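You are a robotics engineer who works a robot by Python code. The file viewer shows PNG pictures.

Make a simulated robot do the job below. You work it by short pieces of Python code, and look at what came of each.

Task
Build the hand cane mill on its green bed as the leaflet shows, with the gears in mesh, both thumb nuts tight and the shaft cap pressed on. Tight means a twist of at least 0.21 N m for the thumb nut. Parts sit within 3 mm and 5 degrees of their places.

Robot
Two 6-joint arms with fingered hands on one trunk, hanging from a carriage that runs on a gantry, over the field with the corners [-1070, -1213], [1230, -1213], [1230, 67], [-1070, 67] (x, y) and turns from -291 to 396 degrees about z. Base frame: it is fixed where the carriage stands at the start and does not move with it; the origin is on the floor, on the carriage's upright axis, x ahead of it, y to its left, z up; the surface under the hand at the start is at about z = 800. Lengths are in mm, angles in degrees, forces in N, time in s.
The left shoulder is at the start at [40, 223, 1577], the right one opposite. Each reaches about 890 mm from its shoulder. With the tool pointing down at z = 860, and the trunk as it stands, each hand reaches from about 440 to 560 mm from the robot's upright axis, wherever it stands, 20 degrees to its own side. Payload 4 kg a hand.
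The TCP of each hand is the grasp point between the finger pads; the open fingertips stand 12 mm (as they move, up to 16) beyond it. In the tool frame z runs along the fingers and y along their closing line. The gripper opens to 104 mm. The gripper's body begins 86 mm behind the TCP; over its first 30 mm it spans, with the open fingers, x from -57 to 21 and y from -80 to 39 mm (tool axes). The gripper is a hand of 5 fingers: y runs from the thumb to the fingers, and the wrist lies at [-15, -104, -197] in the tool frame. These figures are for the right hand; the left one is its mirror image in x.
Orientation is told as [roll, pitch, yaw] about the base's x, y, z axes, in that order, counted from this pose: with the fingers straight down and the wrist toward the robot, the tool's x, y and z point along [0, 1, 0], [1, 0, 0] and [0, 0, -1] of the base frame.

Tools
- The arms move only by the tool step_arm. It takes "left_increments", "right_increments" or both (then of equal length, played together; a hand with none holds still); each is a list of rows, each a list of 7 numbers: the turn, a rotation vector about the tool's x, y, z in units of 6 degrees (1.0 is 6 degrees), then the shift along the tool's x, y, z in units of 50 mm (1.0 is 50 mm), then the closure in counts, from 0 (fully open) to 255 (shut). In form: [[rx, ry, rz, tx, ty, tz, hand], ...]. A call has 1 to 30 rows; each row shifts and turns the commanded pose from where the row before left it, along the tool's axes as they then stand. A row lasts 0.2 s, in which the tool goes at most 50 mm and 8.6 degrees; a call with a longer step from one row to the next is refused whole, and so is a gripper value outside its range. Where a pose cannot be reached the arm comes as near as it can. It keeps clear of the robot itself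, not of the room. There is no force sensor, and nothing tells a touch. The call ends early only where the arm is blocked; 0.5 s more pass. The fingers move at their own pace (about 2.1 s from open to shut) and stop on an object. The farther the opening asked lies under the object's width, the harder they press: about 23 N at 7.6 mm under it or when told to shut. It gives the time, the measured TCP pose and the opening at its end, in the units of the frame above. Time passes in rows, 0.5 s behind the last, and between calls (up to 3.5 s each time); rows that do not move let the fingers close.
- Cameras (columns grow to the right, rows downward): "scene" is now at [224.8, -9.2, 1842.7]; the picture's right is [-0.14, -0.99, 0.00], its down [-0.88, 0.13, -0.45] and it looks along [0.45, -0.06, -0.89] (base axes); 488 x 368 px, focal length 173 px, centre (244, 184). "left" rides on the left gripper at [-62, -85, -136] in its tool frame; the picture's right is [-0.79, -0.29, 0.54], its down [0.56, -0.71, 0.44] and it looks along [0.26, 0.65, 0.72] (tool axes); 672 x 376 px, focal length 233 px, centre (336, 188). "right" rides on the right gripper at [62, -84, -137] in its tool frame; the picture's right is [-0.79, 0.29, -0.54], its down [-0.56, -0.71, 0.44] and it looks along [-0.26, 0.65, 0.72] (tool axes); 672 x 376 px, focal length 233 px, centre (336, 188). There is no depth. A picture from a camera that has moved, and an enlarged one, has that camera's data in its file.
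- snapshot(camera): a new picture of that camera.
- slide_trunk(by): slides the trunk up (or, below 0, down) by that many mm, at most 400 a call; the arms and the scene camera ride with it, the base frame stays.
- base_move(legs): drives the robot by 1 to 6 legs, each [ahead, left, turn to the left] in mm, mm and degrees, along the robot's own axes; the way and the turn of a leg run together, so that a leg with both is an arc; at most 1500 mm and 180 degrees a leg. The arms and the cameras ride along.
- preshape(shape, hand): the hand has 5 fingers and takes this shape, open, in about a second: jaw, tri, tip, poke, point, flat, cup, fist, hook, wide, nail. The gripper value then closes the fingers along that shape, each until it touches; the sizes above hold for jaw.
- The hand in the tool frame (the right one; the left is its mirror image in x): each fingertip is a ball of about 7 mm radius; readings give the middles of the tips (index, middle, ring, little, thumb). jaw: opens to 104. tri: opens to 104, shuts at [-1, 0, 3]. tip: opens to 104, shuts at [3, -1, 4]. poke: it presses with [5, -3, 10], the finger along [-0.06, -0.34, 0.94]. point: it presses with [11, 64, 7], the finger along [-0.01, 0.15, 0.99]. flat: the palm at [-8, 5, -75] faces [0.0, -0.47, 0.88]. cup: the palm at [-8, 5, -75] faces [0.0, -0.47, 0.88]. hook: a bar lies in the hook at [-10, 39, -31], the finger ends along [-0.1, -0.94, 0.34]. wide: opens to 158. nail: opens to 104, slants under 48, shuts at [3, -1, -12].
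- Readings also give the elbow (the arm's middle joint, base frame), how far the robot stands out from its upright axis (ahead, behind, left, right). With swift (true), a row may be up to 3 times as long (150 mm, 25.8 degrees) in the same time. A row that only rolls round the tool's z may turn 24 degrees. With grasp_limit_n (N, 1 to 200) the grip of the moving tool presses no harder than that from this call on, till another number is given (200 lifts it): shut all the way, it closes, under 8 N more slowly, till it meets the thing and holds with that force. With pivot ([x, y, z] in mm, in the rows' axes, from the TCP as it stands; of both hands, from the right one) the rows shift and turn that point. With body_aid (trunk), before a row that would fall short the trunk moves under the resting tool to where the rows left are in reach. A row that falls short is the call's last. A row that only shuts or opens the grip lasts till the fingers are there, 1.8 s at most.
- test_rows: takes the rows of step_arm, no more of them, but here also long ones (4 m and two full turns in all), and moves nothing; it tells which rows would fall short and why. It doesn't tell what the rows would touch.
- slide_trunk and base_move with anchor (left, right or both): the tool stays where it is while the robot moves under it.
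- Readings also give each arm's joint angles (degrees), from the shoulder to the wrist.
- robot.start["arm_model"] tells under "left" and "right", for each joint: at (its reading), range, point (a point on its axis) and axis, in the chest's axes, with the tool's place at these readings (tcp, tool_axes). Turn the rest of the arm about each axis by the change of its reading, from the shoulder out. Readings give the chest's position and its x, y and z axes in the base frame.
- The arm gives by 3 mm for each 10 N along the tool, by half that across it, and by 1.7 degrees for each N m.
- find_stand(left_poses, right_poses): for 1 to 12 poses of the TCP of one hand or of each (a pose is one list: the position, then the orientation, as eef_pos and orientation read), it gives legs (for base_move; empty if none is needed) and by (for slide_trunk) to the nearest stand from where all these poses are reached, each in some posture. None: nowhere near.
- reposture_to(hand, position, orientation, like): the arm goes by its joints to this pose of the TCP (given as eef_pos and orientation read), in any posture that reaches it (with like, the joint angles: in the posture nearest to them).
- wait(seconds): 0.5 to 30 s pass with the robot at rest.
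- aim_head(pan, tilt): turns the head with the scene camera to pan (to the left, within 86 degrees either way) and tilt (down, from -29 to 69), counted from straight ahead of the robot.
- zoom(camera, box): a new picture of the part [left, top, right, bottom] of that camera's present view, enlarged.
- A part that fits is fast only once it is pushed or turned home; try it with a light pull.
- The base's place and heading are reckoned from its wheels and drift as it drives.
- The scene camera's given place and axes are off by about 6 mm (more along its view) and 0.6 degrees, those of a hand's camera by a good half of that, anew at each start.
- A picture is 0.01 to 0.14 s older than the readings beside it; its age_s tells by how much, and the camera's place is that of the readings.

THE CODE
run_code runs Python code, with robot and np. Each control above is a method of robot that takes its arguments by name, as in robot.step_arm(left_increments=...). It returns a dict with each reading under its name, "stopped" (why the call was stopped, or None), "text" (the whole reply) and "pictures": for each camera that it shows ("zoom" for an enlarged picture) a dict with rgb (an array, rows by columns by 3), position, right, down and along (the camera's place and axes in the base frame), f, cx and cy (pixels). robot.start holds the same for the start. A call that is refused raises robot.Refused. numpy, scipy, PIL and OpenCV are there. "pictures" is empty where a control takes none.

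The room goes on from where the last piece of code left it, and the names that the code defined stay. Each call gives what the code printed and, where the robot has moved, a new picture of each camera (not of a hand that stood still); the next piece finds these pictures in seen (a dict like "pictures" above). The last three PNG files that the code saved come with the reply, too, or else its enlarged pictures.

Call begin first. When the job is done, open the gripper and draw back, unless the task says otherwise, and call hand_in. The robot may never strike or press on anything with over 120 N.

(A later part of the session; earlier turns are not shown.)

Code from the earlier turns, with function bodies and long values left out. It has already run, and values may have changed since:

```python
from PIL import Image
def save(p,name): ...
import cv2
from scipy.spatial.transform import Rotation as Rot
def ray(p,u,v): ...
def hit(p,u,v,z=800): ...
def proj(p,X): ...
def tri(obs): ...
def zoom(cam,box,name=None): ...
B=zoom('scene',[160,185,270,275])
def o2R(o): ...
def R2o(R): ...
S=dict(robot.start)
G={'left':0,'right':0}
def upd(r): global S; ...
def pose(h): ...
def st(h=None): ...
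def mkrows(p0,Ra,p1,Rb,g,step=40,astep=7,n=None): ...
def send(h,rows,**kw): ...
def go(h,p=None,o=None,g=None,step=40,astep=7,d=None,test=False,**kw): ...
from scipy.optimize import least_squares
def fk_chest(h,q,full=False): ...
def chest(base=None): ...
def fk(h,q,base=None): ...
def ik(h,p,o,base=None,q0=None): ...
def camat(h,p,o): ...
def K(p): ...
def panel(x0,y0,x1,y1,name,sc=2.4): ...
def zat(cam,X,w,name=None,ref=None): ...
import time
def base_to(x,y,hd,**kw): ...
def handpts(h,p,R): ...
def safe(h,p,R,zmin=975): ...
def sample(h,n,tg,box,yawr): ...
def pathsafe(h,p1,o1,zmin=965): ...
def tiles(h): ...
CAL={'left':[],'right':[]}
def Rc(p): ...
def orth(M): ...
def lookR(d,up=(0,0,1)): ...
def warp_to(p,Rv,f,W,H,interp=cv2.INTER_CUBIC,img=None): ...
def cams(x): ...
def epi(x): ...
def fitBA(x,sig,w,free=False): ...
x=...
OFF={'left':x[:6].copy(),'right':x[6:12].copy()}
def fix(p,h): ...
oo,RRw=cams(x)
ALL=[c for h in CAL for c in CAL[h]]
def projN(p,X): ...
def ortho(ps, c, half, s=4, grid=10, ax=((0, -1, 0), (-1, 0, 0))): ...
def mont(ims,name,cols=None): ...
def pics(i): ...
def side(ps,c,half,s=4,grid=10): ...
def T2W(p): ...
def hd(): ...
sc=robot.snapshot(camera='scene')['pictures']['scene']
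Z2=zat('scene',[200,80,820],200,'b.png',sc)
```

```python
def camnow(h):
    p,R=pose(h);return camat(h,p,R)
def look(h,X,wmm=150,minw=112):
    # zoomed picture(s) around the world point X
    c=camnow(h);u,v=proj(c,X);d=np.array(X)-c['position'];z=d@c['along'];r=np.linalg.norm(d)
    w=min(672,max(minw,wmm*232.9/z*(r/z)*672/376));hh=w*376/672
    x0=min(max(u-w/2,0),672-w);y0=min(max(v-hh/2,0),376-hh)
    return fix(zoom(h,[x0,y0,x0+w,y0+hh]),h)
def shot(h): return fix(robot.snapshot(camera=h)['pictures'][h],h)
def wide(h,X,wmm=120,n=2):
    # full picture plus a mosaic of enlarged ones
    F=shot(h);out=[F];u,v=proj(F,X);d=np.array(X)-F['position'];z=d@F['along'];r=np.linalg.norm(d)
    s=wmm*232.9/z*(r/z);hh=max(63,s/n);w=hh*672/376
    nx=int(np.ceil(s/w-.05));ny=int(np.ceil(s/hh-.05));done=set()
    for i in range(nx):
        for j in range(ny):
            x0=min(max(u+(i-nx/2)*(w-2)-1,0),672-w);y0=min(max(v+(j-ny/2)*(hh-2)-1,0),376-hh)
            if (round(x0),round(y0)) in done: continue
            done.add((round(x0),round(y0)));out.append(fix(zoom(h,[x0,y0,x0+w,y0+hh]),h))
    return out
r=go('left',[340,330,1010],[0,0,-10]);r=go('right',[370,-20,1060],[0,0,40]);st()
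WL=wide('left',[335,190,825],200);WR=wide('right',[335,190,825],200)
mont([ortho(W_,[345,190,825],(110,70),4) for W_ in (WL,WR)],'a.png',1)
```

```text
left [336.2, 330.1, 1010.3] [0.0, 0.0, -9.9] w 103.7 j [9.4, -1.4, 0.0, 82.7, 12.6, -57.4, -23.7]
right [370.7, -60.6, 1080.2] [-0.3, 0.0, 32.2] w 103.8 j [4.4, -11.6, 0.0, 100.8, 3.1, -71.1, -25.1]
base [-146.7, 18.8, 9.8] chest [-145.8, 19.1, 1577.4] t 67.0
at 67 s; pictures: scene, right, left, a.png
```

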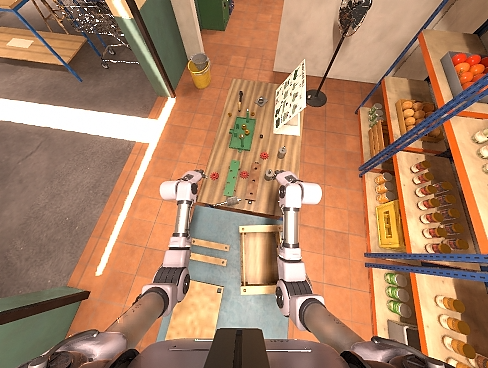

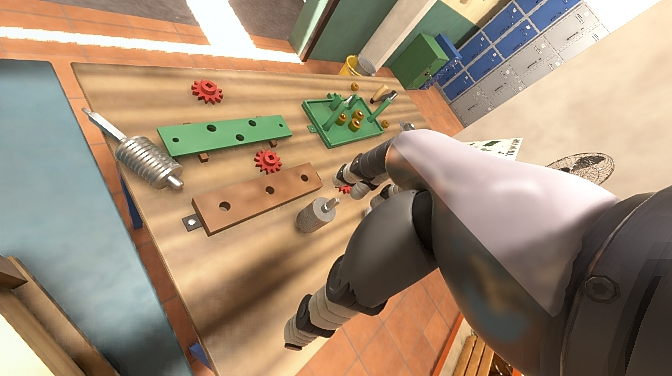

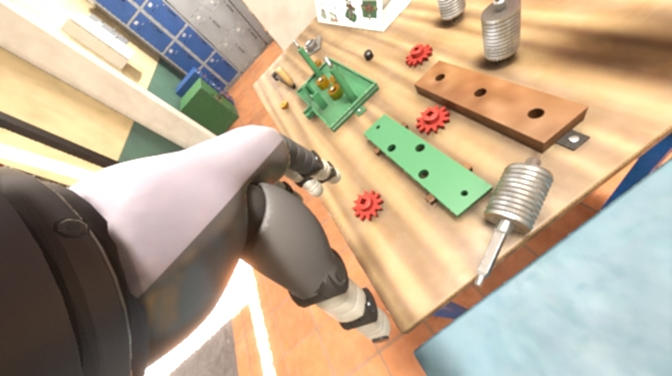

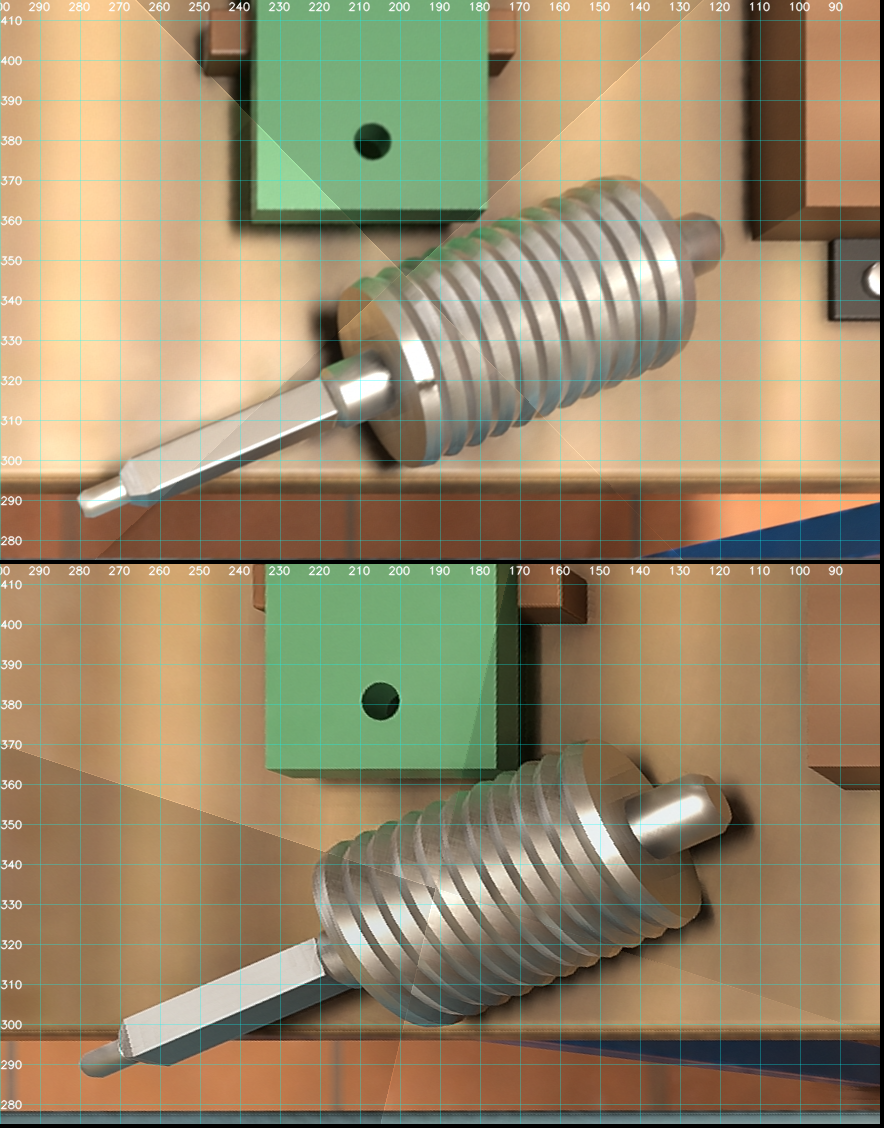

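```python
def upd(r):
    S.update({k:v for k,v in r.items() if k!='pictures'})
    if r.get('stopped'): print('STOPPED:',r['stopped'])
    for l in r.get('text','').split('\n'):
        if ':' in l and l.split(':')[0] in r: continue
        if 'joints allow' in l or not l.strip(): continue
        print('  >>',l)
    return r
def grip(h,g,n=1,**kw):
    G[h]=g;return upd(robot.step_arm(**{h+'_increments':[[0,0,0,0,0,0,float(g)]]*n},**kw))
def shape(h,s):
    G[h]=0;return upd(robot.preshape(shape=s,hand=h))
TAB={}
for s in ['jaw','tri','tip','nail']:
    shape('right',s);TAB[s]=[]
    for g in [0,50,100,130,160,190,220,255]:
        grip('right',g);TAB[s].append((g,S['right_width'],np.array(S['right_fingertips'])));print(s,g,S['right_width'],S['right_fingertips'])
shape('right','tri');grip('right',110);st()
p,R=pose('right');save(look('left',p+[0,0,50],200),'a.png')
```

```text
jaw 0 103.8 [[10.4, 57.7, 2.4], [-10.2, 59.1, 3.8], [-30.5, 59.2, 0.5], [-55.2, 54.6, -17.8], [0.6, -59.3, 2.1]]
jaw 50 83.5 [[9.9, 48.4, 3.2], [-10.0, 48.5, 3.7], [-29.9, 48.8, -0.2], [-53.5, 47.3, -14.8], [0.1, -48.8, 2.5]]
jaw 100 62.8 [[9.4, 37.3, 4.6], [-10.0, 38.6, 4.4], [-28.9, 39.0, -0.2], [-50.5, 39.0, -12.6], [-0.2, -38.8, 3.4]]
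jaw 130 50.7 [[7.4, 31.8, 3.3], [-10.1, 33.1, 4.8], [-30.4, 33.0, -0.3], [-50.5, 33.0, -11.8], [-0.1, -33.3, 2.8]]
jaw 160 36.5 [[7.7, 25.4, 3.8], [-9.8, 25.4, 3.9], [-27.8, 26.7, -0.7], [-48.5, 28.4, -12.0], [0.0, -26.5, 2.9]]
jaw 190 26.8 [[6.4, 20.6, 3.6], [-10.0, 20.7, 4.6], [-28.8, 20.6, -0.2], [-48.1, 21.3, -12.5], [-0.5, -21.0, 2.7]]
jaw 220 16.0 [[5.6, 11.8, 2.9], [-10.3, 12.7, 3.5], [-27.6, 15.3, 0.0], [-45.9, 15.8, -11.9], [0.8, -10.9, 0.9]]
jaw 255 0.1 [[5.7, 4.1, 4.2], [-10.3, 4.0, 3.1], [-25.9, 3.6, 0.4], [-44.3, 4.9, -11.5], [-1.5, -3.3, 2.6]]
tri 0 102.6 [[10.9, 56.5, 3.6], [-10.1, 58.1, 4.0], [-25.5, -7.6, -54.1], [-41.6, -10.7, -62.0], [-0.2, -60.2, 2.3]]
tri 50 87.6 [[10.9, 47.6, 6.1], [-10.8, 48.0, 3.9], [-26.0, -7.4, -56.2], [-41.6, -10.7, -62.0], [-0.5, -50.1, 3.3]]
tri 100 62.8 [[9.2, 39.3, 4.2], [-11.0, 37.9, 3.9], [-25.8, -6.7, -55.3], [-41.6, -10.7, -62.0], [-0.4, -39.1, 2.7]]
tri 130 51.9 [[8.0, 32.1, 3.6], [-9.9, 32.1, 3.6], [-25.8, -6.7, -55.3], [-41.6, -10.7, -62.0], [0.5, -34.8, 2.6]]
tri 160 39.4 [[8.7, 27.1, 3.1], [-9.9, 27.2, 3.1], [-25.8, -6.7, -55.3], [-41.6, -10.7, -62.0], [-0.5, -28.8, 3.5]]
tri 190 25.2 [[7.1, 20.3, 3.7], [-10.4, 20.8, 4.0], [-25.8, -6.7, -55.3], [-41.6, -10.7, -62.0], [0.0, -20.4, 3.1]]
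tri 220 14.4 [[7.3, 14.4, 4.6], [-10.2, 14.7, 3.8], [-25.8, -6.7, -55.3], [-41.6, -10.7, -62.0], [-0.3, -16.2, 3.6]]
tri 255 0.1 [[5.6, 6.0, 4.6], [-9.9, 3.2, 3.0], [-25.8, -6.5, -56.7], [-42.0, -10.4, -64.1], [0.2, -1.5, 1.9]]
tip 0 97.6 [[10.9, 56.8, 3.0], [-9.9, -3.6, -46.8], [-26.3, -6.9, -54.9], [-41.7, -10.6, -61.6], [0.0, -58.9, 0.9]]
tip 50 82.7 [[10.1, 47.7, 5.2], [-9.9, -3.6, -46.8], [-26.3, -6.9, -54.9], [-41.7, -10.6, -61.6], [-0.1, -49.3, 3.0]]
tip 100 63.7 [[9.4, 36.8, 4.9], [-9.9, -3.6, -46.8], [-26.3, -6.9, -54.9], [-41.7, -10.6, -61.6], [0.8, -38.7, 2.6]]
tip 130 52.1 [[8.7, 31.9, 3.5], [-9.9, -3.6, -46.8], [-26.3, -6.9, -54.9], [-41.7, -10.6, -61.6], [-0.4, -33.8, 3.3]]
tip 160 40.7 [[7.5, 25.8, 4.1], [-9.9, -3.6, -46.8], [-26.1, -7.0, -55.8], [-41.7, -10.6, -61.6], [0.3, -27.5, 2.9]]
tip 190 25.4 [[7.1, 17.8, 3.9], [-9.9, -3.6, -46.8], [-25.8, -7.2, -54.7], [-41.7, -10.6, -61.6], [0.9, -21.2, 3.4]]
tip 220 15.7 [[7.3, 11.6, 2.1], [-9.9, -3.6, -46.8], [-26.2, -7.2, -56.3], [-41.7, -10.6, -61.6], [-0.1, -12.8, 2.3]]
tip 255 0.0 [[6.0, 3.1, 4.0], [-10.3, -3.8, -48.2], [-26.2, -7.2, -56.3], [-42.0, -8.8, -63.2], [-1.4, -4.5, 3.3]]
nail 0 95.9 [[10.1, 56.4, 3.6], [-10.3, -3.9, -46.6], [-26.0, -7.4, -54.5], [-42.1, -9.4, -61.8], [-0.1, -59.4, 0.6]]
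nail 50 90.8 [[10.2, 46.7, 6.2], [-10.3, -3.9, -46.6], [-26.0, -7.4, -54.5], [-42.1, -9.4, -61.8], [0.2, -49.8, 2.7]]
nail 100 66.0 [[9.0, 34.6, 0.9], [-9.9, -4.0, -48.2], [-26.0, -7.4, -54.5], [-42.3, -10.1, -62.9], [0.3, -35.9, -2.2]]
nail 130 40.4 [[8.6, 25.2, -8.9], [-10.2, -3.9, -50.2], [-26.0, -7.1, -58.1], [-42.2, -9.3, -63.2], [1.0, -26.0, -10.2]]
nail 160 38.5 [[7.7, 25.4, -12.4], [-9.7, -3.9, -47.6], [-26.2, -7.3, -56.2], [-42.1, -10.8, -61.7], [0.5, -26.8, -13.1]]
nail 190 25.5 [[7.8, 21.1, -12.0], [-9.7, -3.9, -47.6], [-25.3, -7.6, -55.2], [-42.1, -10.8, -61.7], [0.8, -21.5, -13.3]]
nail 220 13.7 [[6.3, 13.1, -11.8], [-9.7, -3.9, -47.6], [-25.3, -7.6, -55.2], [-42.1, -10.8, -61.7], [1.1, -14.4, -12.5]]
nail 255 0.0 [[6.3, 0.8, -12.3], [-9.9, -3.9, -49.9], [-26.1, -7.0, -56.7], [-41.4, -9.7, -64.2], [-0.1, -5.5, -13.9]]
left [336.3, 330.4, 1010.5] [0.0, 0.0, -9.9] w 103.7 j [9.4, -1.4, 0.0, 82.7, 12.7, -57.4, -23.7]
right [370.7, -60.4, 1080.1] [-0.2, 0.0, 31.9] w 56.9 j [4.3, -11.6, 0.0, 100.8, 3.1, -71.0, -25.0]
base [-146.7, 18.8, 9.8] chest [-145.8, 19.2, 1577.3] t 111.2
at 111 s; pictures: scene, right, a.png
```

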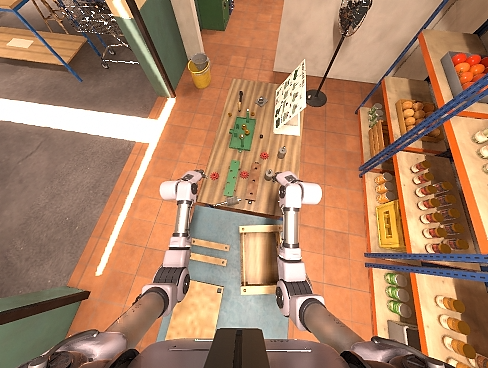

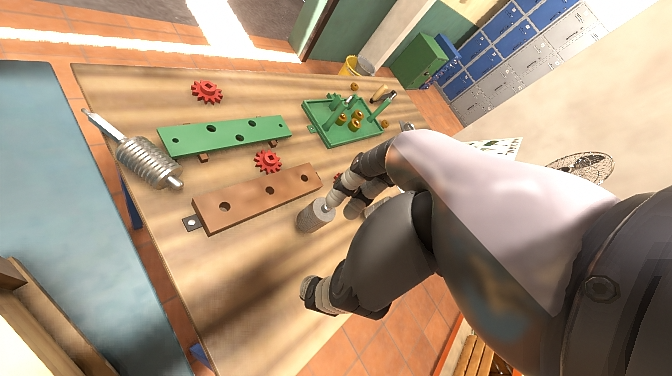

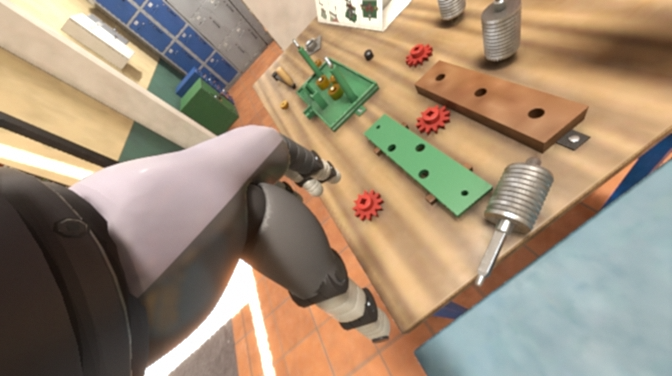

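```python
def w2g(w): return float(np.clip(255*(1-w/104.),0,255))
def unit(v): v=np.array(v,float);return v/np.linalg.norm(v)
def rollerR(a,th):
    a=unit(a);dn=np.array([0,0,-1.]);t=np.radians(th)
    x=np.sin(t)*a+np.cos(t)*dn;z=-np.cos(t)*a+np.sin(t)*dn;return np.array([x,np.cross(z,x),z]).T
def margin(q): return min(q[1]+9,q[3]-15,135-q[3],abs(q[5])-15,108-abs(q[5]),150-abs(q[4]),160-abs(q[6]),q[0]+50)
QN=np.array([15,15,0,80,0,-60,0.])
def search(tasks,xs,ys,hs,zs,top=6):
    res=[]
    for bx in xs:
     for by in ys:
      for bh in hs:
       for bz in zs:
        ms=[];qs=[]
        for h,p,R in tasks:
            q,e=ik(h,np.array(p,float),R,[bx,by,bh,bz],QN);m=margin(q) if e<1 else -e-50;ms.append(m);qs.append(q.round().astype(int).tolist())
            if m<0: break
        res.append((round(min(ms),1),[bx,by,bh,bz],qs))
    res.sort(key=lambda a:-a[0])
    for r_ in res[:top]: print(r_)
    return res
aK=np.array([-.376,.927,0])
t=time.time()
res=search([('right',[333,171,825],rollerR(aK,60)),('right',[333,171,980],rollerR(aK,60)),('right',[486,206,820],[0,0,90])],[-150,-50,50,150],[-150,-50,60],[40,55,70,85],[1380,1480]);print(time.time()-t)
```

```text
(np.float64(12.3), [-150, 60, 85, 1480], [[-26, 10, 0, 82, -39, -70, 75], [-36, 19, 0, 117, -29, -93, 64], [-25, 50, 0, 59, 121, -27, -81]])
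(np.float64(11.7), [-150, -50, 85, 1480], [[-9, 8, 0, 70, -40, -73, 70], [-15, 12, 0, 105, -34, -96, 54], [-7, 44, 0, 54, 92, -32, -62]])
(np.float64(11.5), [-150, 60, 70, 1480], [[-14, 2, 0, 74, -50, -64, 63], [-20, 3, 0, 109, -43, -84, 41], [-3, 39, 0, 58, 83, -41, -67]])
(np.float64(8.9), [-150, 60, 70, 1380], [[-19, 3, 0, 98, -45, -77, 48], [-16, 4, 0, 125, -42, -99, 28], [-20, 53, 0, 86, 79, -36, -40]])
(np.float64(5.2), [-150, -50, 70, 1480], [[3, -2, 0, 58, -54, -65, 64], [-2, -4, 0, 93, -50, -85, 39], [19, 30, 0, 40, 70, -44, -68]])
(np.float64(4.3), [-150, -50, 70, 1380], [[-2, -3, 0, 83, -50, -78, 47], [2, -5, 0, 108, -51, -97, 25], [3, 38, 0, 75, 61, -50, -39]])
8.212033033370972
at 111 s; pictures: none, as the robot has not moved
```

```python
sc=seen['scene']
print(hit(sc,175,97,0),hit(sc,90,292,0),hit(sc,85,305,0),hit(sc,190,85,0))
sc0=robot.start['pictures']['scene']
print('crate',tri([(sc0,223,284),(Z2,233,183)]),tri([(sc0,267,267),(Z2,342,179)]),'blue',tri([(sc0,168,271),(Z2,128,133)]))
r=go('right',T2W([450,-260,1150]),[0,0,hd()]);r=go('left',T2W([430,260,1150]),[0,0,hd()]);st()
r=base_to(-130,-20,80);upd(robot.slide_trunk(by=-100));st()
```

```text
[1914.27 1370.98    0.  ] [-513.67 1388.61    0.  ] [-614.77 1383.47    0.  ] [2178.26 1227.8     0.  ]
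crate (array([186.63,  98.82, 904.49]), [2.8, 2.8]) (array([ 226.43, -117.38,  964.1 ]), [1.5, 1.5]) blue (array([283.15, 399.59, 780.24]), [4.1, 4.1])
left [233.3, 348.1, 1151.1] [-0.2, -0.1, 9.9] w 103.7 j [-4.9, -3.3, 0.0, 122.8, -2.4, -80.9, -1.7]
right [343.7, -161.3, 1152.7] [0.2, 0.3, 10.0] w 58.2 j [-1.2, -2.1, 0.0, 119.4, -1.4, -81.5, -1.1]
base [-146.7, 18.8, 9.8] chest [-145.8, 19.2, 1577.3] t 114.0
left [-305.3, 450.9, 1052.5] [-0.1, 0.1, 79.2] w 103.7 j [-4.8, -3.3, 0.0, 122.5, -2.4, -80.8, -1.8]
right [212.1, 375.3, 1051.7] [0.1, 0.4, 79.5] w 58.2 j [-1.3, -2.2, 0.0, 119.1, -1.5, -81.0, -1.2]
base [-129.9, -19.4, 79.5] chest [-129.7, -19.8, 1479.2] t 119.5
at 119 s; pictures: scene, right, left
```

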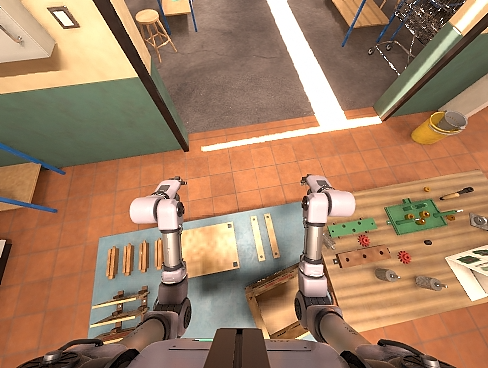

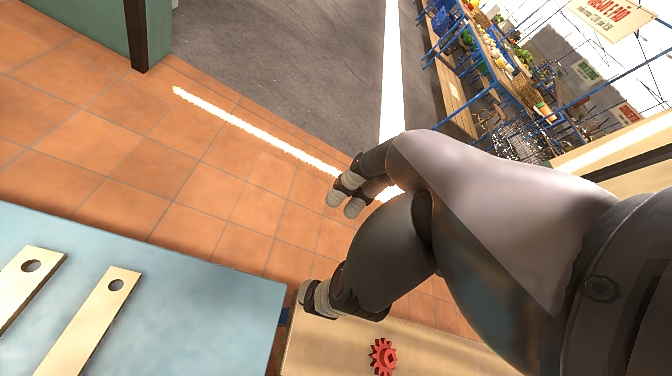

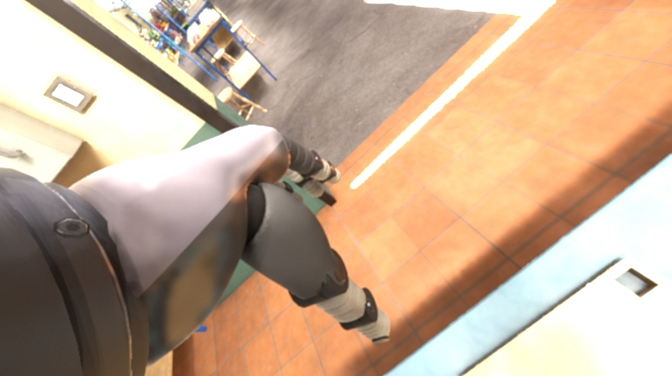

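```python
upd(robot.aim_head(pan=-50,tilt=65))
r=go('right',[420,260,1000],[0,0,85]);st('right')
V1=wide('right',[350,190,825],200)
r=go('right',[486,206,950],[0,0,90]);st('right')
V2=wide('right',[420,190,825],200)
mont([ortho(W_,[400,200,823],(100,120),4) for W_ in (V1,V2)],'a.png')
```

```text
right [417.9, 260.6, 1000.5] [0.0, 0.0, 85.0] w 58.4 j [-30.9, 58.3, 0.0, 109.0, 38.7, -34.4, 19.2]
right [486.3, 207.3, 948.8] [0.0, -0.2, 90.1] w 58.4 j [-32.5, 62.2, 0.0, 93.9, 70.5, -22.8, -14.9]
at 124 s; pictures: scene, right, a.png
```

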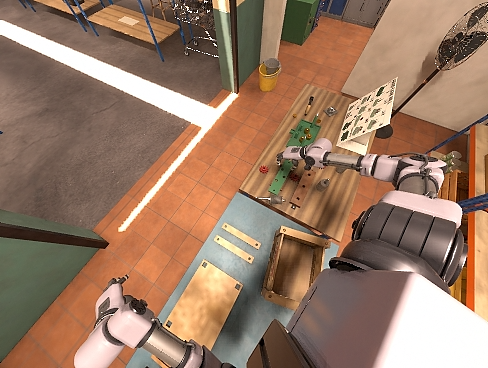

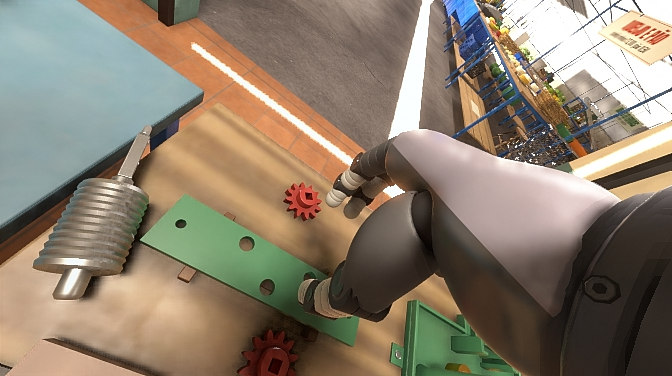

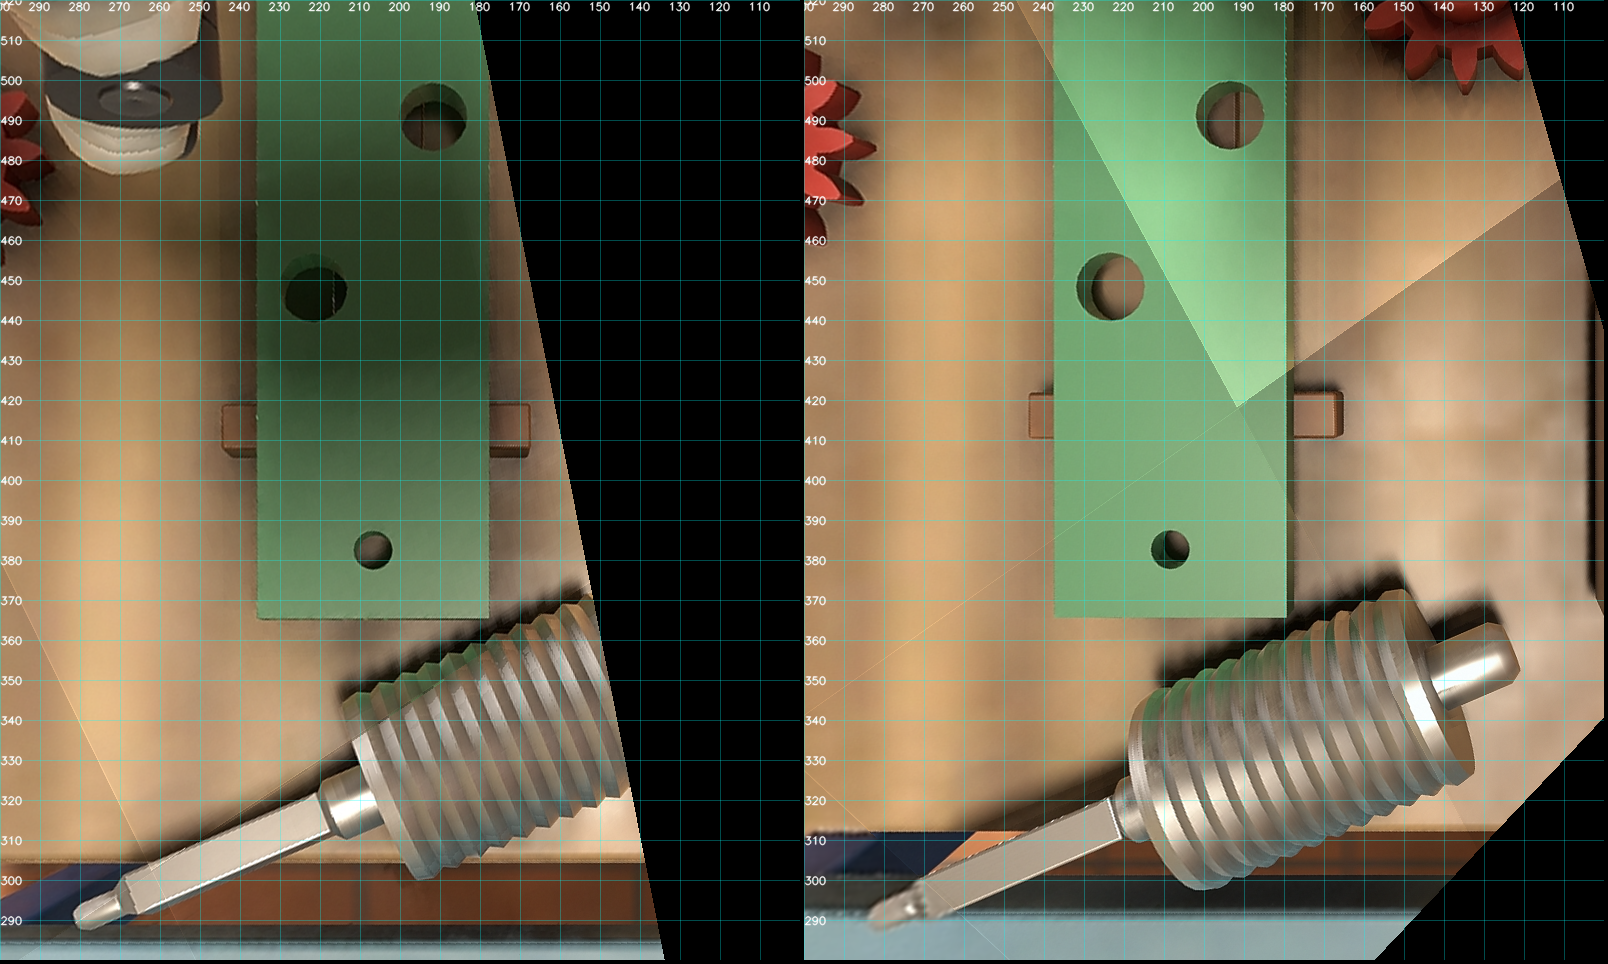

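```python
def settle(t=0.5): return upd(robot.wait(seconds=t))
def rel(h,d=(0,0,0),rot=None,n=None,step=25,g=None,astep=7,**kw):
    # shift by d (base axes), turn by rot (rotation vector in degrees, base axes), from the commanded pose
    p0,Ra=pose(h);Rb=Ra if rot is None else Rot.from_rotvec(np.radians(rot)).as_matrix()@Ra
    if g is not None: G[h]=g
    return send(h,mkrows(p0,Ra,p0+np.array(d,float),Rb,G[h],step,astep,n),**kw)
def fine(h,p,o=None,tol=.7,**kw):
    r=go(h,p,o,**kw);settle()
    for k in range(2):
        if np.linalg.norm(pose(h)[0]-p)>tol and np.linalg.norm(pose(h)[0]-p)<6: r=go(h,p,o);settle()
    return r
grip('right',w2g(72))
fine('right',[491,207.5,870],[0,0,90]);st('right')
V3=wide('right',[460,200,823],140)
mont([ortho(V3,[460,200,822.5],(80,100),4)],'a.png')
```

```text
right [489.5, 207.0, 870.3] [0.1, -0.1, 89.9] w 70.3 j [-16.8, 46.6, 0.0, 76.3, 75.7, -31.5, -39.4]
at 128 s; pictures: scene, right, a.png
```

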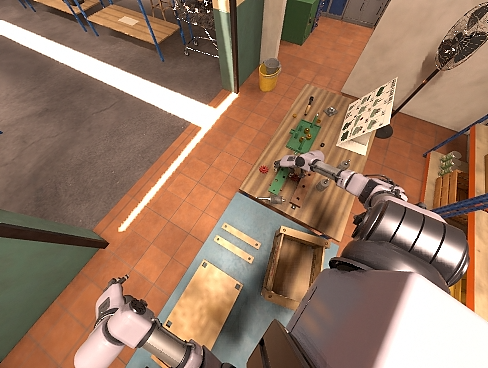

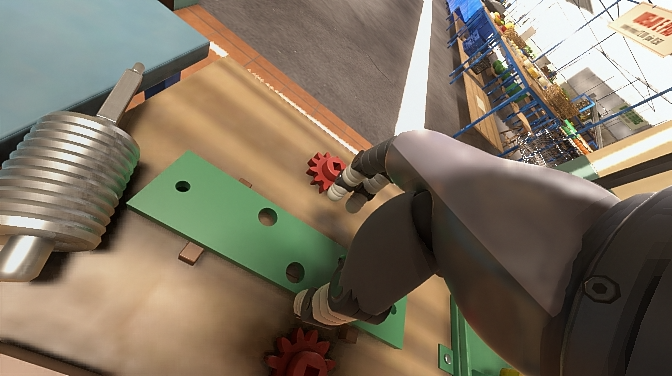

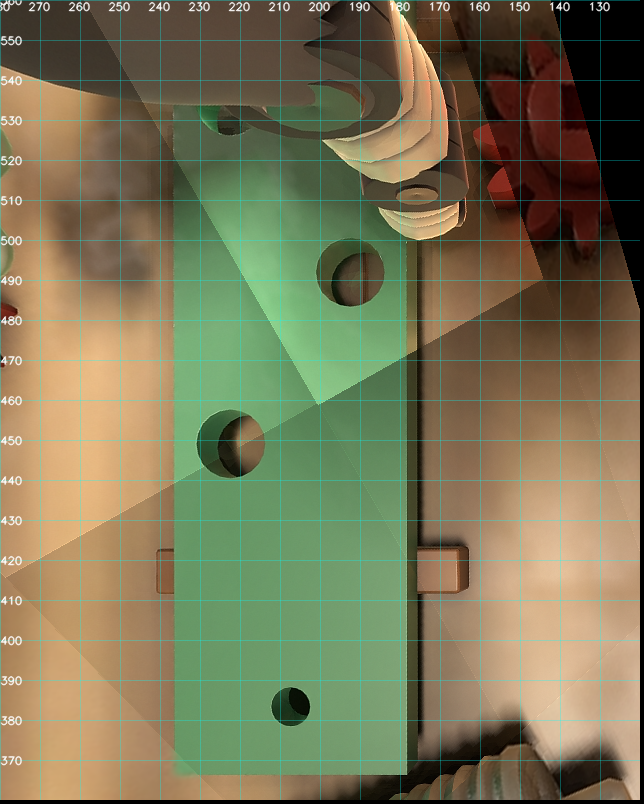

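```python
for d in [(0,0,0),(0,0,0),(1,0,0),(1,0,0),(1,0,0),(-1,0,0),(-1,0,0),(0,1,0),(0,1,0),(0,-1,0),(0,-1,0),(0,0,-1),(0,0,-1),(0,0,1),(0,0,1)]:
    rel('right',d);print(d,S['right_eef_pos'],S['right_orientation'],end=' ');settle();print(S['right_eef_pos'],fk('right',S['right_joint angles'])[0])
```

```text
(0, 0, 0) [489.5, 207.0, 870.4] [0.1, -0.1, 89.9] [489.5, 207.0, 870.4] [490.3  207.94 870.94]
(0, 0, 0) [489.5, 207.0, 870.4] [0.1, -0.1, 89.9] [489.5, 207.0, 870.4] [490.3  207.94 870.94]
(1, 0, 0) [490.8, 208.3, 870.7] [0.1, -0.1, 89.9] [490.7, 208.2, 870.7] [491.53 209.   871.22]
(1, 0, 0) [493.0, 208.9, 870.1] [0.1, -0.1, 89.9] [493.0, 208.9, 870.1] [492.9  208.12 870.98]
(1, 0, 0) [493.1, 208.9, 870.1] [0.1, -0.1, 89.9] [493.1, 208.8, 870.0] [493.87 208.91 871.15]
(-1, 0, 0) [492.7, 209.7, 869.9] [0.1, -0.1, 89.9] [492.7, 209.7, 870.0] [492.6  210.31 870.91]
(-1, 0, 0) [492.5, 209.0, 870.1] [0.1, 0.0, 89.9] [492.5, 209.2, 870.2] [491.48 208.71 870.26]
(0, 1, 0) [492.5, 209.2, 870.2] [0.1, -0.1, 89.9] [492.5, 209.2, 870.2] [491.68 209.76 870.78]
(0, 1, 0) [493.6, 210.6, 871.4] [0.1, -0.1, 89.9] [493.6, 210.5, 871.4] [492.33 210.8  870.77]
(0, -1, 0) [492.2, 210.4, 870.2] [0.1, -0.1, 89.9] [492.0, 210.1, 871.3] [491.91 210.34 872.04]
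(0, -1, 0) [492.4, 208.8, 870.7] [0.1, -0.1, 89.9] [492.4, 209.0, 870.8] [491.74 209.74 870.77]
(0, 0, -1) [492.4, 208.9, 870.7] [0.1, -0.1, 89.9] [492.4, 208.9, 870.7] [491.55 208.69 870.24]
(0, 0, -1) [492.4, 208.6, 870.1] [0.1, -0.1, 89.9] [492.5, 208.6, 870.1] [492.25 208.86 869.54]
(0, 0, 1) [492.5, 208.5, 870.1] [0.1, -0.1, 89.9] [492.5, 208.5, 870.1] [492.25 208.86 869.54]
(0, 0, 1) [492.4, 208.8, 870.5] [0.1, -0.1, 89.9] [492.4, 208.9, 870.5] [491.88 209.39 871.22]
at 142 s; pictures: scene
```

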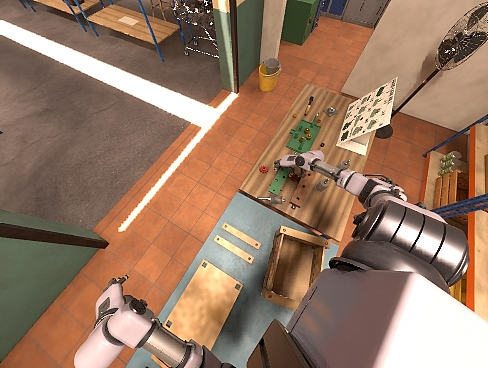

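```python
go('right',[491.5,207.5,840],[0,0,90],step=15);go('right',[491.5,207.5,820.5],[0,0,90],step=10);st('right')
save(shot('right'),'a.png')
grip('right',255,grasp_limit_n=200);st('right');print(S['right_fingertips'])
save(shot('right'),'b.png')
```

```text
right [491.8, 208.7, 819.1] [0.1, -0.2, 90.0] w 70.3 j [-6.5, 40.2, 0.0, 59.8, 82.3, -34.0, -57.2]
right [491.4, 208.9, 819.1] [0.1, -0.2, 90.0] w 52.0 j [-6.5, 40.1, 0.0, 59.9, 82.2, -33.9, -57.1]
[[8.7, 30.4, 4.1], [-10.0, 31.4, 4.2], [-26.1, -6.5, -57.0], [-41.8, -10.1, -62.8], [0.0, -35.2, 3.0]]
at 146 s; pictures: scene, right, a.png, b.png
```

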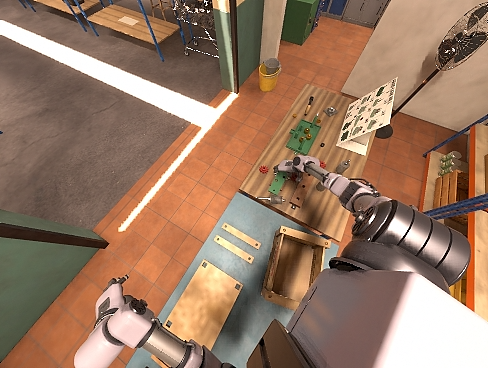

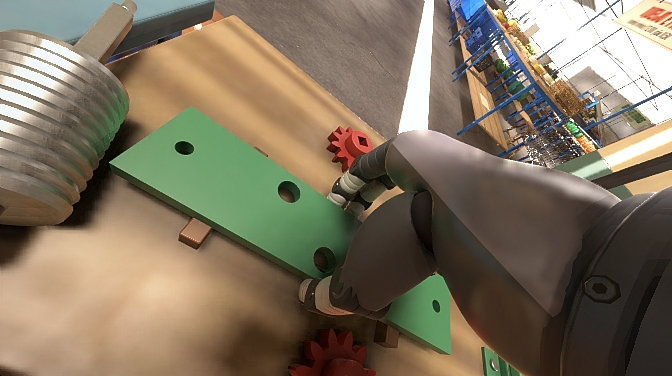

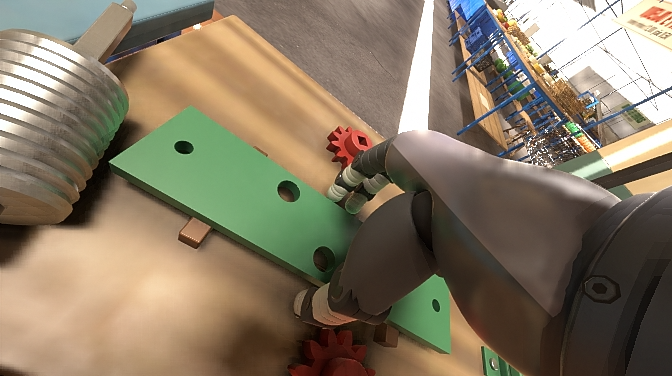

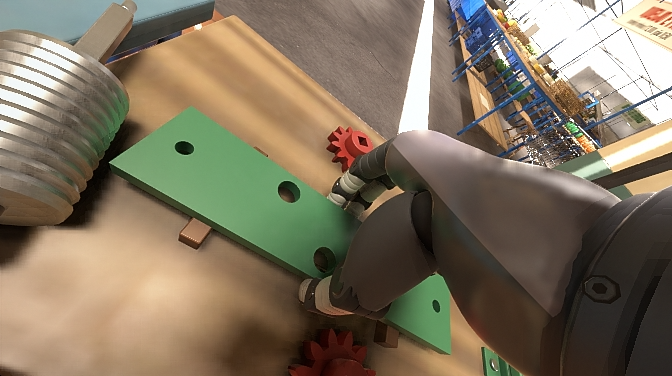

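```python
rel('right',(0,0,8),n=2);a=shot('right');st('right')
rel('right',(28,0,0),n=3);b=shot('right');st('right')
mont([ortho(a,[490,207,830.5],(60,140),3),ortho(b,[518,207,830.5],(60,140),3)],'a.png')
```

```text
right [489.9, 206.9, 824.2] [0.1, -0.2, 90.0] w 46.9 j [-7.9, 40.7, 0.0, 62.2, 81.1, -33.6, -54.7]
right [519.6, 208.9, 826.8] [0.1, -0.3, 90.0] w 46.5 j [-1.6, 42.0, 0.0, 52.2, 87.9, -37.3, -64.4]
at 148 s; pictures: scene, right, a.png
```

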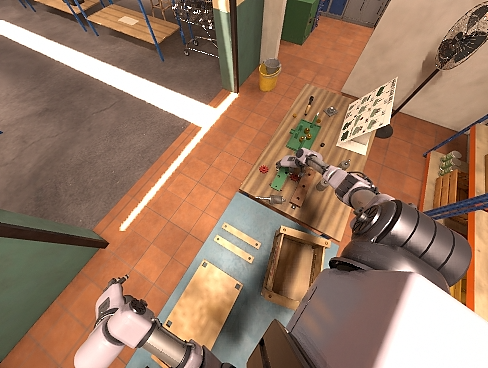

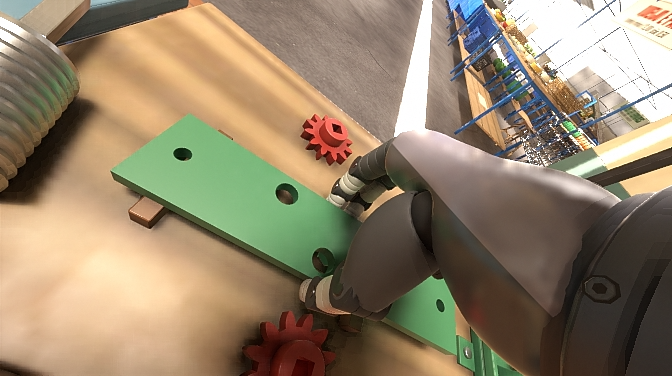

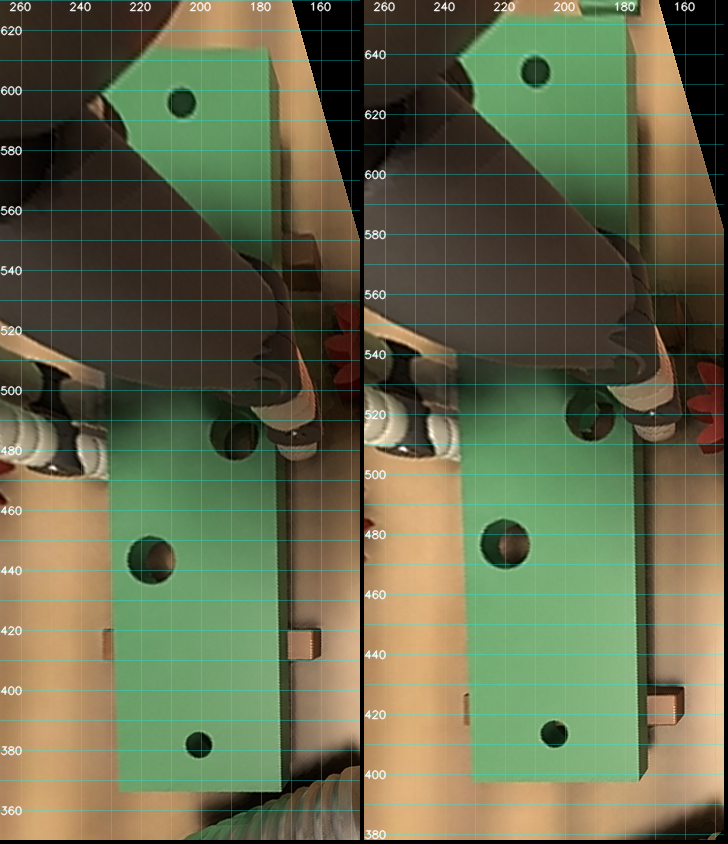

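```python
settle();st('right');print(S['right_fingertips'])
def pnp(p,P3,uv,x0=None):
    P3=np.array(P3,float);uv=np.array(uv,float)
    def f(x): return (projN(p,P3@Rot.from_rotvec(np.radians(x[3:])).as_matrix().T+x[:3])-uv).ravel()
    s=least_squares(f,x0);return s.x,np.abs(s.fun).max()
b=shot('right')
print(pnp(b,[[-108,0,0],[-42.5,15,0],[0,-15,0],[108,0,0],[-125,-29,0],[-125,29,0]],[[183,154.5],[287,194],[323,260],[440.5,306],[110.5,171],[188.5,113]],[519,207,830,0,0,0]))
save(zoom('right',[270,150,400,223]),'a.png');save(zoom('right',[260,250,400,330]),'b.png')
```

```text
right [519.4, 208.7, 826.7] [0.1, -0.2, 90.0] w 46.5 j [-1.6, 42.1, 0.0, 52.3, 87.9, -37.3, -64.4]
[[8.7, 30.4, 4.1], [-10.5, 30.7, 3.7], [-26.8, -4.0, -64.6], [-43.1, -7.7, -71.7], [0.0, -35.2, 3.0]]
(array([519.01, 206.28, 830.16,   0.96,  -3.07,  -0.02]), np.float64(0.8508041826068222))
at 149 s; pictures: scene, a.png, b.png
```

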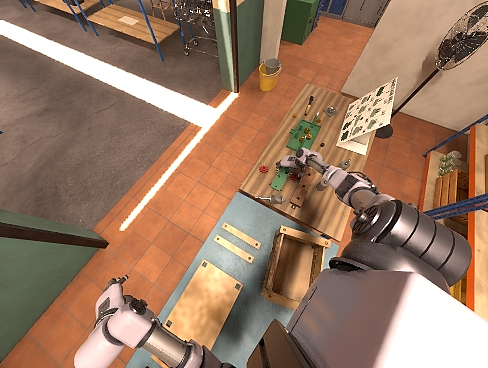

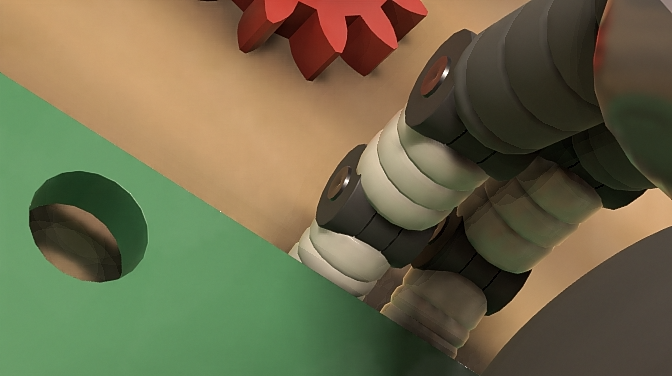

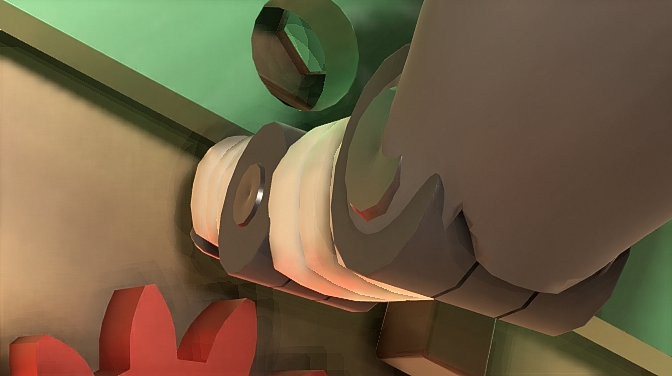

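```python
rel('right',(0,0,-7),n=3);st('right')
grip('right',w2g(72));rel('right',(0,0,120),step=30);settle();st('right')
V4=wide('right',[400,190,823],200)
mont([ortho(V4,[420,200,823],(100,130),4)],'a.png')
```

```text
right [519.1, 209.2, 819.6] [0.2, -0.3, 90.0] w 46.2 j [0.4, 41.3, 0.0, 48.9, 89.0, -37.8, -67.5]
right [520.8, 207.1, 940.5] [0.1, -0.2, 90.0] w 74.6 j [-25.1, 60.5, 0.0, 84.6, 83.8, -27.8, -31.4]
at 154 s; pictures: scene, right, a.png
```

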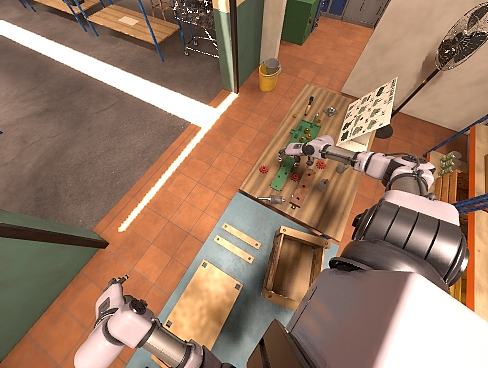

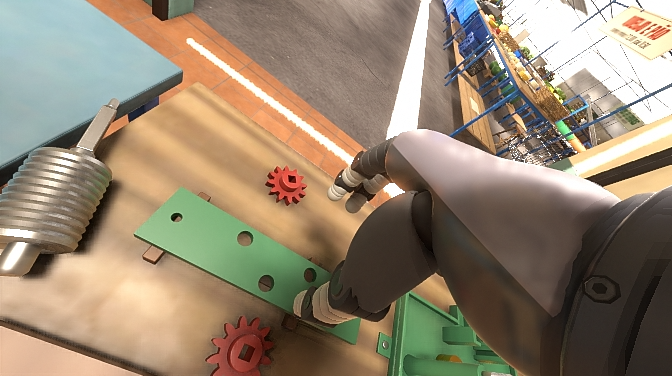

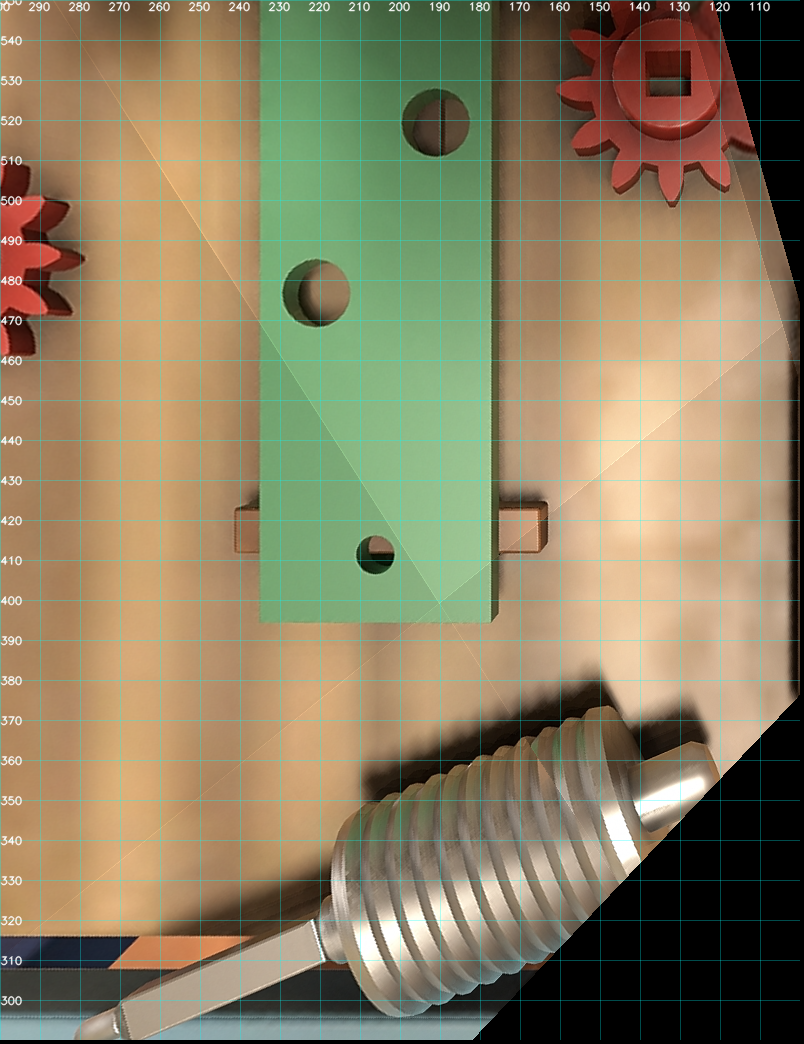

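```python
aK=unit([290.5-357,281-121,0]);cK=np.array([357,121,825.])+61*aK;RK=rollerR(aK,55);pK=cK-RK[:,2]*3.5+[0,0,-1];print(cK,pK,R2o(RK))
def elbow(h,q,base=None):
    c,C=chest(base);return c+(C@fk_chest(h,q,True)[2].T).T
for dz in (0,70,150):
    q,e=ik('right',pK+[0,0,dz],RK,None,QN);print(q,e,elbow('right',q)[[3,5]])
print(handpts('right',pK,RK).round())
go('right',[420,200,980],[0,0,80]);print(go('right',pK+[0,0,110],RK,test=True))
go('right',pK+[0,0,110],RK);go('right',pK+[0,0,60],RK,step=20);settle();st('right')
V5=wide('right',cK,180)
mont([ortho(V5,[335,190,825],(100,70),5)],'a.png')
```

```text
[333.59 177.33 825.  ] [332.82 179.18 826.87] [-35.     0.    22.57]
[ -6.42   1.59   0.    66.82 -50.15 -73.44  65.78] 0.0 [[ 104.05  -32.51 1132.98]
 [ 197.65  232.18  997.02]]
[-10.47   1.69   0.    84.65 -47.81 -82.58  55.21] 0.0 [[ 100.16  -56.53 1134.45]
 [ 197.65  232.18 1067.02]]
[-11.74   2.09   0.   100.76 -46.97 -92.7   44.34] 0.0 [[ 101.08  -64.43 1135.34]
 [ 197.65  232.18 1147.02]]
[[ 393.  208.  812.]
 [ 405.  177.  839.]
 [ 405.  162.  872.]
 [ 272.  148.  819.]
 [ 380.  258.  862.]
 [ 407.  193.  911.]
 [ 255.  158.  941.]
 [ 230.  217.  897.]
 [ 365.  204.  941.]
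 [ 340.  263.  897.]
 [ 198.  284.  890.]
 [ 179.  263.  914.]
 [ 198.  232.  997.]
 [ 212.  198. 1023.]
 [ 184.  266.  971.]
 [ 156.  215.  997.]
 [ 335.  174.  819.]]
every row is in reach
right fingertips at the last pose, as now bent (base frame): [[369.0, 199.0, 930.0], [375.0, 184.0, 941.0], [321.0, 184.0, 999.0], [321.0, 175.0, 1014.0], [291.0, 159.0, 936.0]]
right [333.7, 179.4, 886.8] [-35.2, 0.1, 22.5] w 74.6 j [-10.0, 1.8, 0.0, 82.2, -48.0, -81.4, 56.6]
at 159 s; pictures: scene, right, a.png
```

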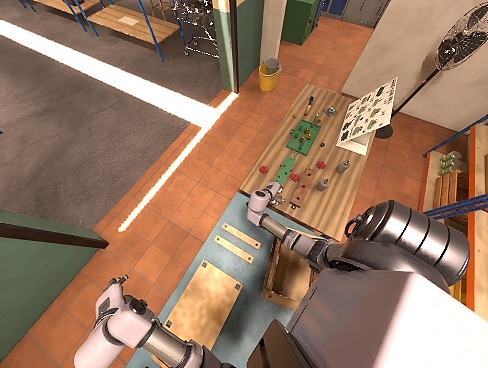

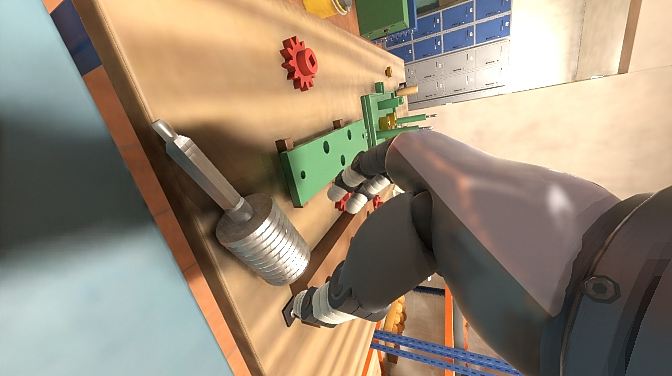

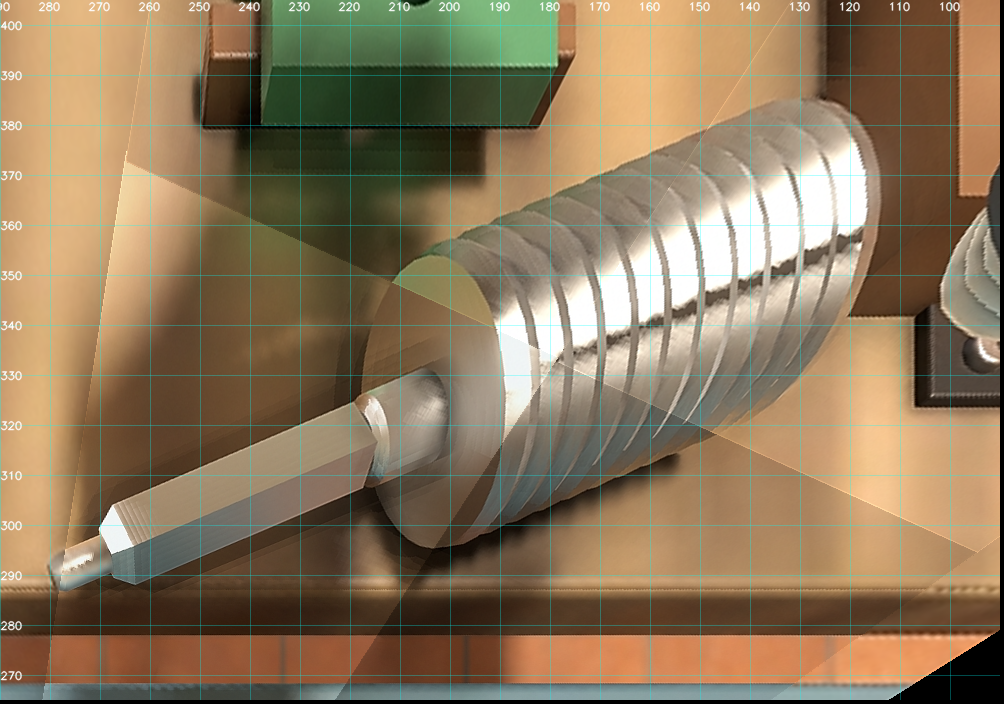

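```python
grip('right',w2g(66));go('right',pK+[0,0,20],RK,step=15);go('right',pK,RK,step=8);settle();st('right');save(shot('right'),'a.png')
grip('right',255,2);st('right');print(S['right_fingertips']);save(shot('right'),'b.png')
rel('right',(0,0,15),n=4);settle();st('right');print(S['right_fingertips'])
```

```text
right [333.0, 179.6, 825.8] [-35.3, 0.0, 22.5] w 66.5 j [-6.2, 1.5, 0.0, 66.3, -50.3, -73.4, 66.0]
right [333.2, 179.6, 825.7] [-35.3, 0.0, 22.5] w 39.5 j [-6.2, 1.5, 0.0, 66.2, -50.3, -73.4, 66.0]
[[7.8, 26.7, 3.3], [-9.8, 28.1, 3.9], [-26.1, -6.7, -63.4], [-41.8, -8.7, -68.3], [0.5, -29.9, 2.8]]
right [333.6, 179.2, 842.1] [-35.1, 0.2, 22.6] w 38.7 j [-7.4, 1.7, 0.0, 70.9, -49.3, -75.5, 63.3]
[[8.1, 28.1, 4.1], [-9.8, 28.1, 3.9], [-27.7, -4.4, -65.1], [-43.1, -7.0, -70.2], [1.1, -29.6, 3.6]]
at 167 s; pictures: scene, right, a.png, b.png
```

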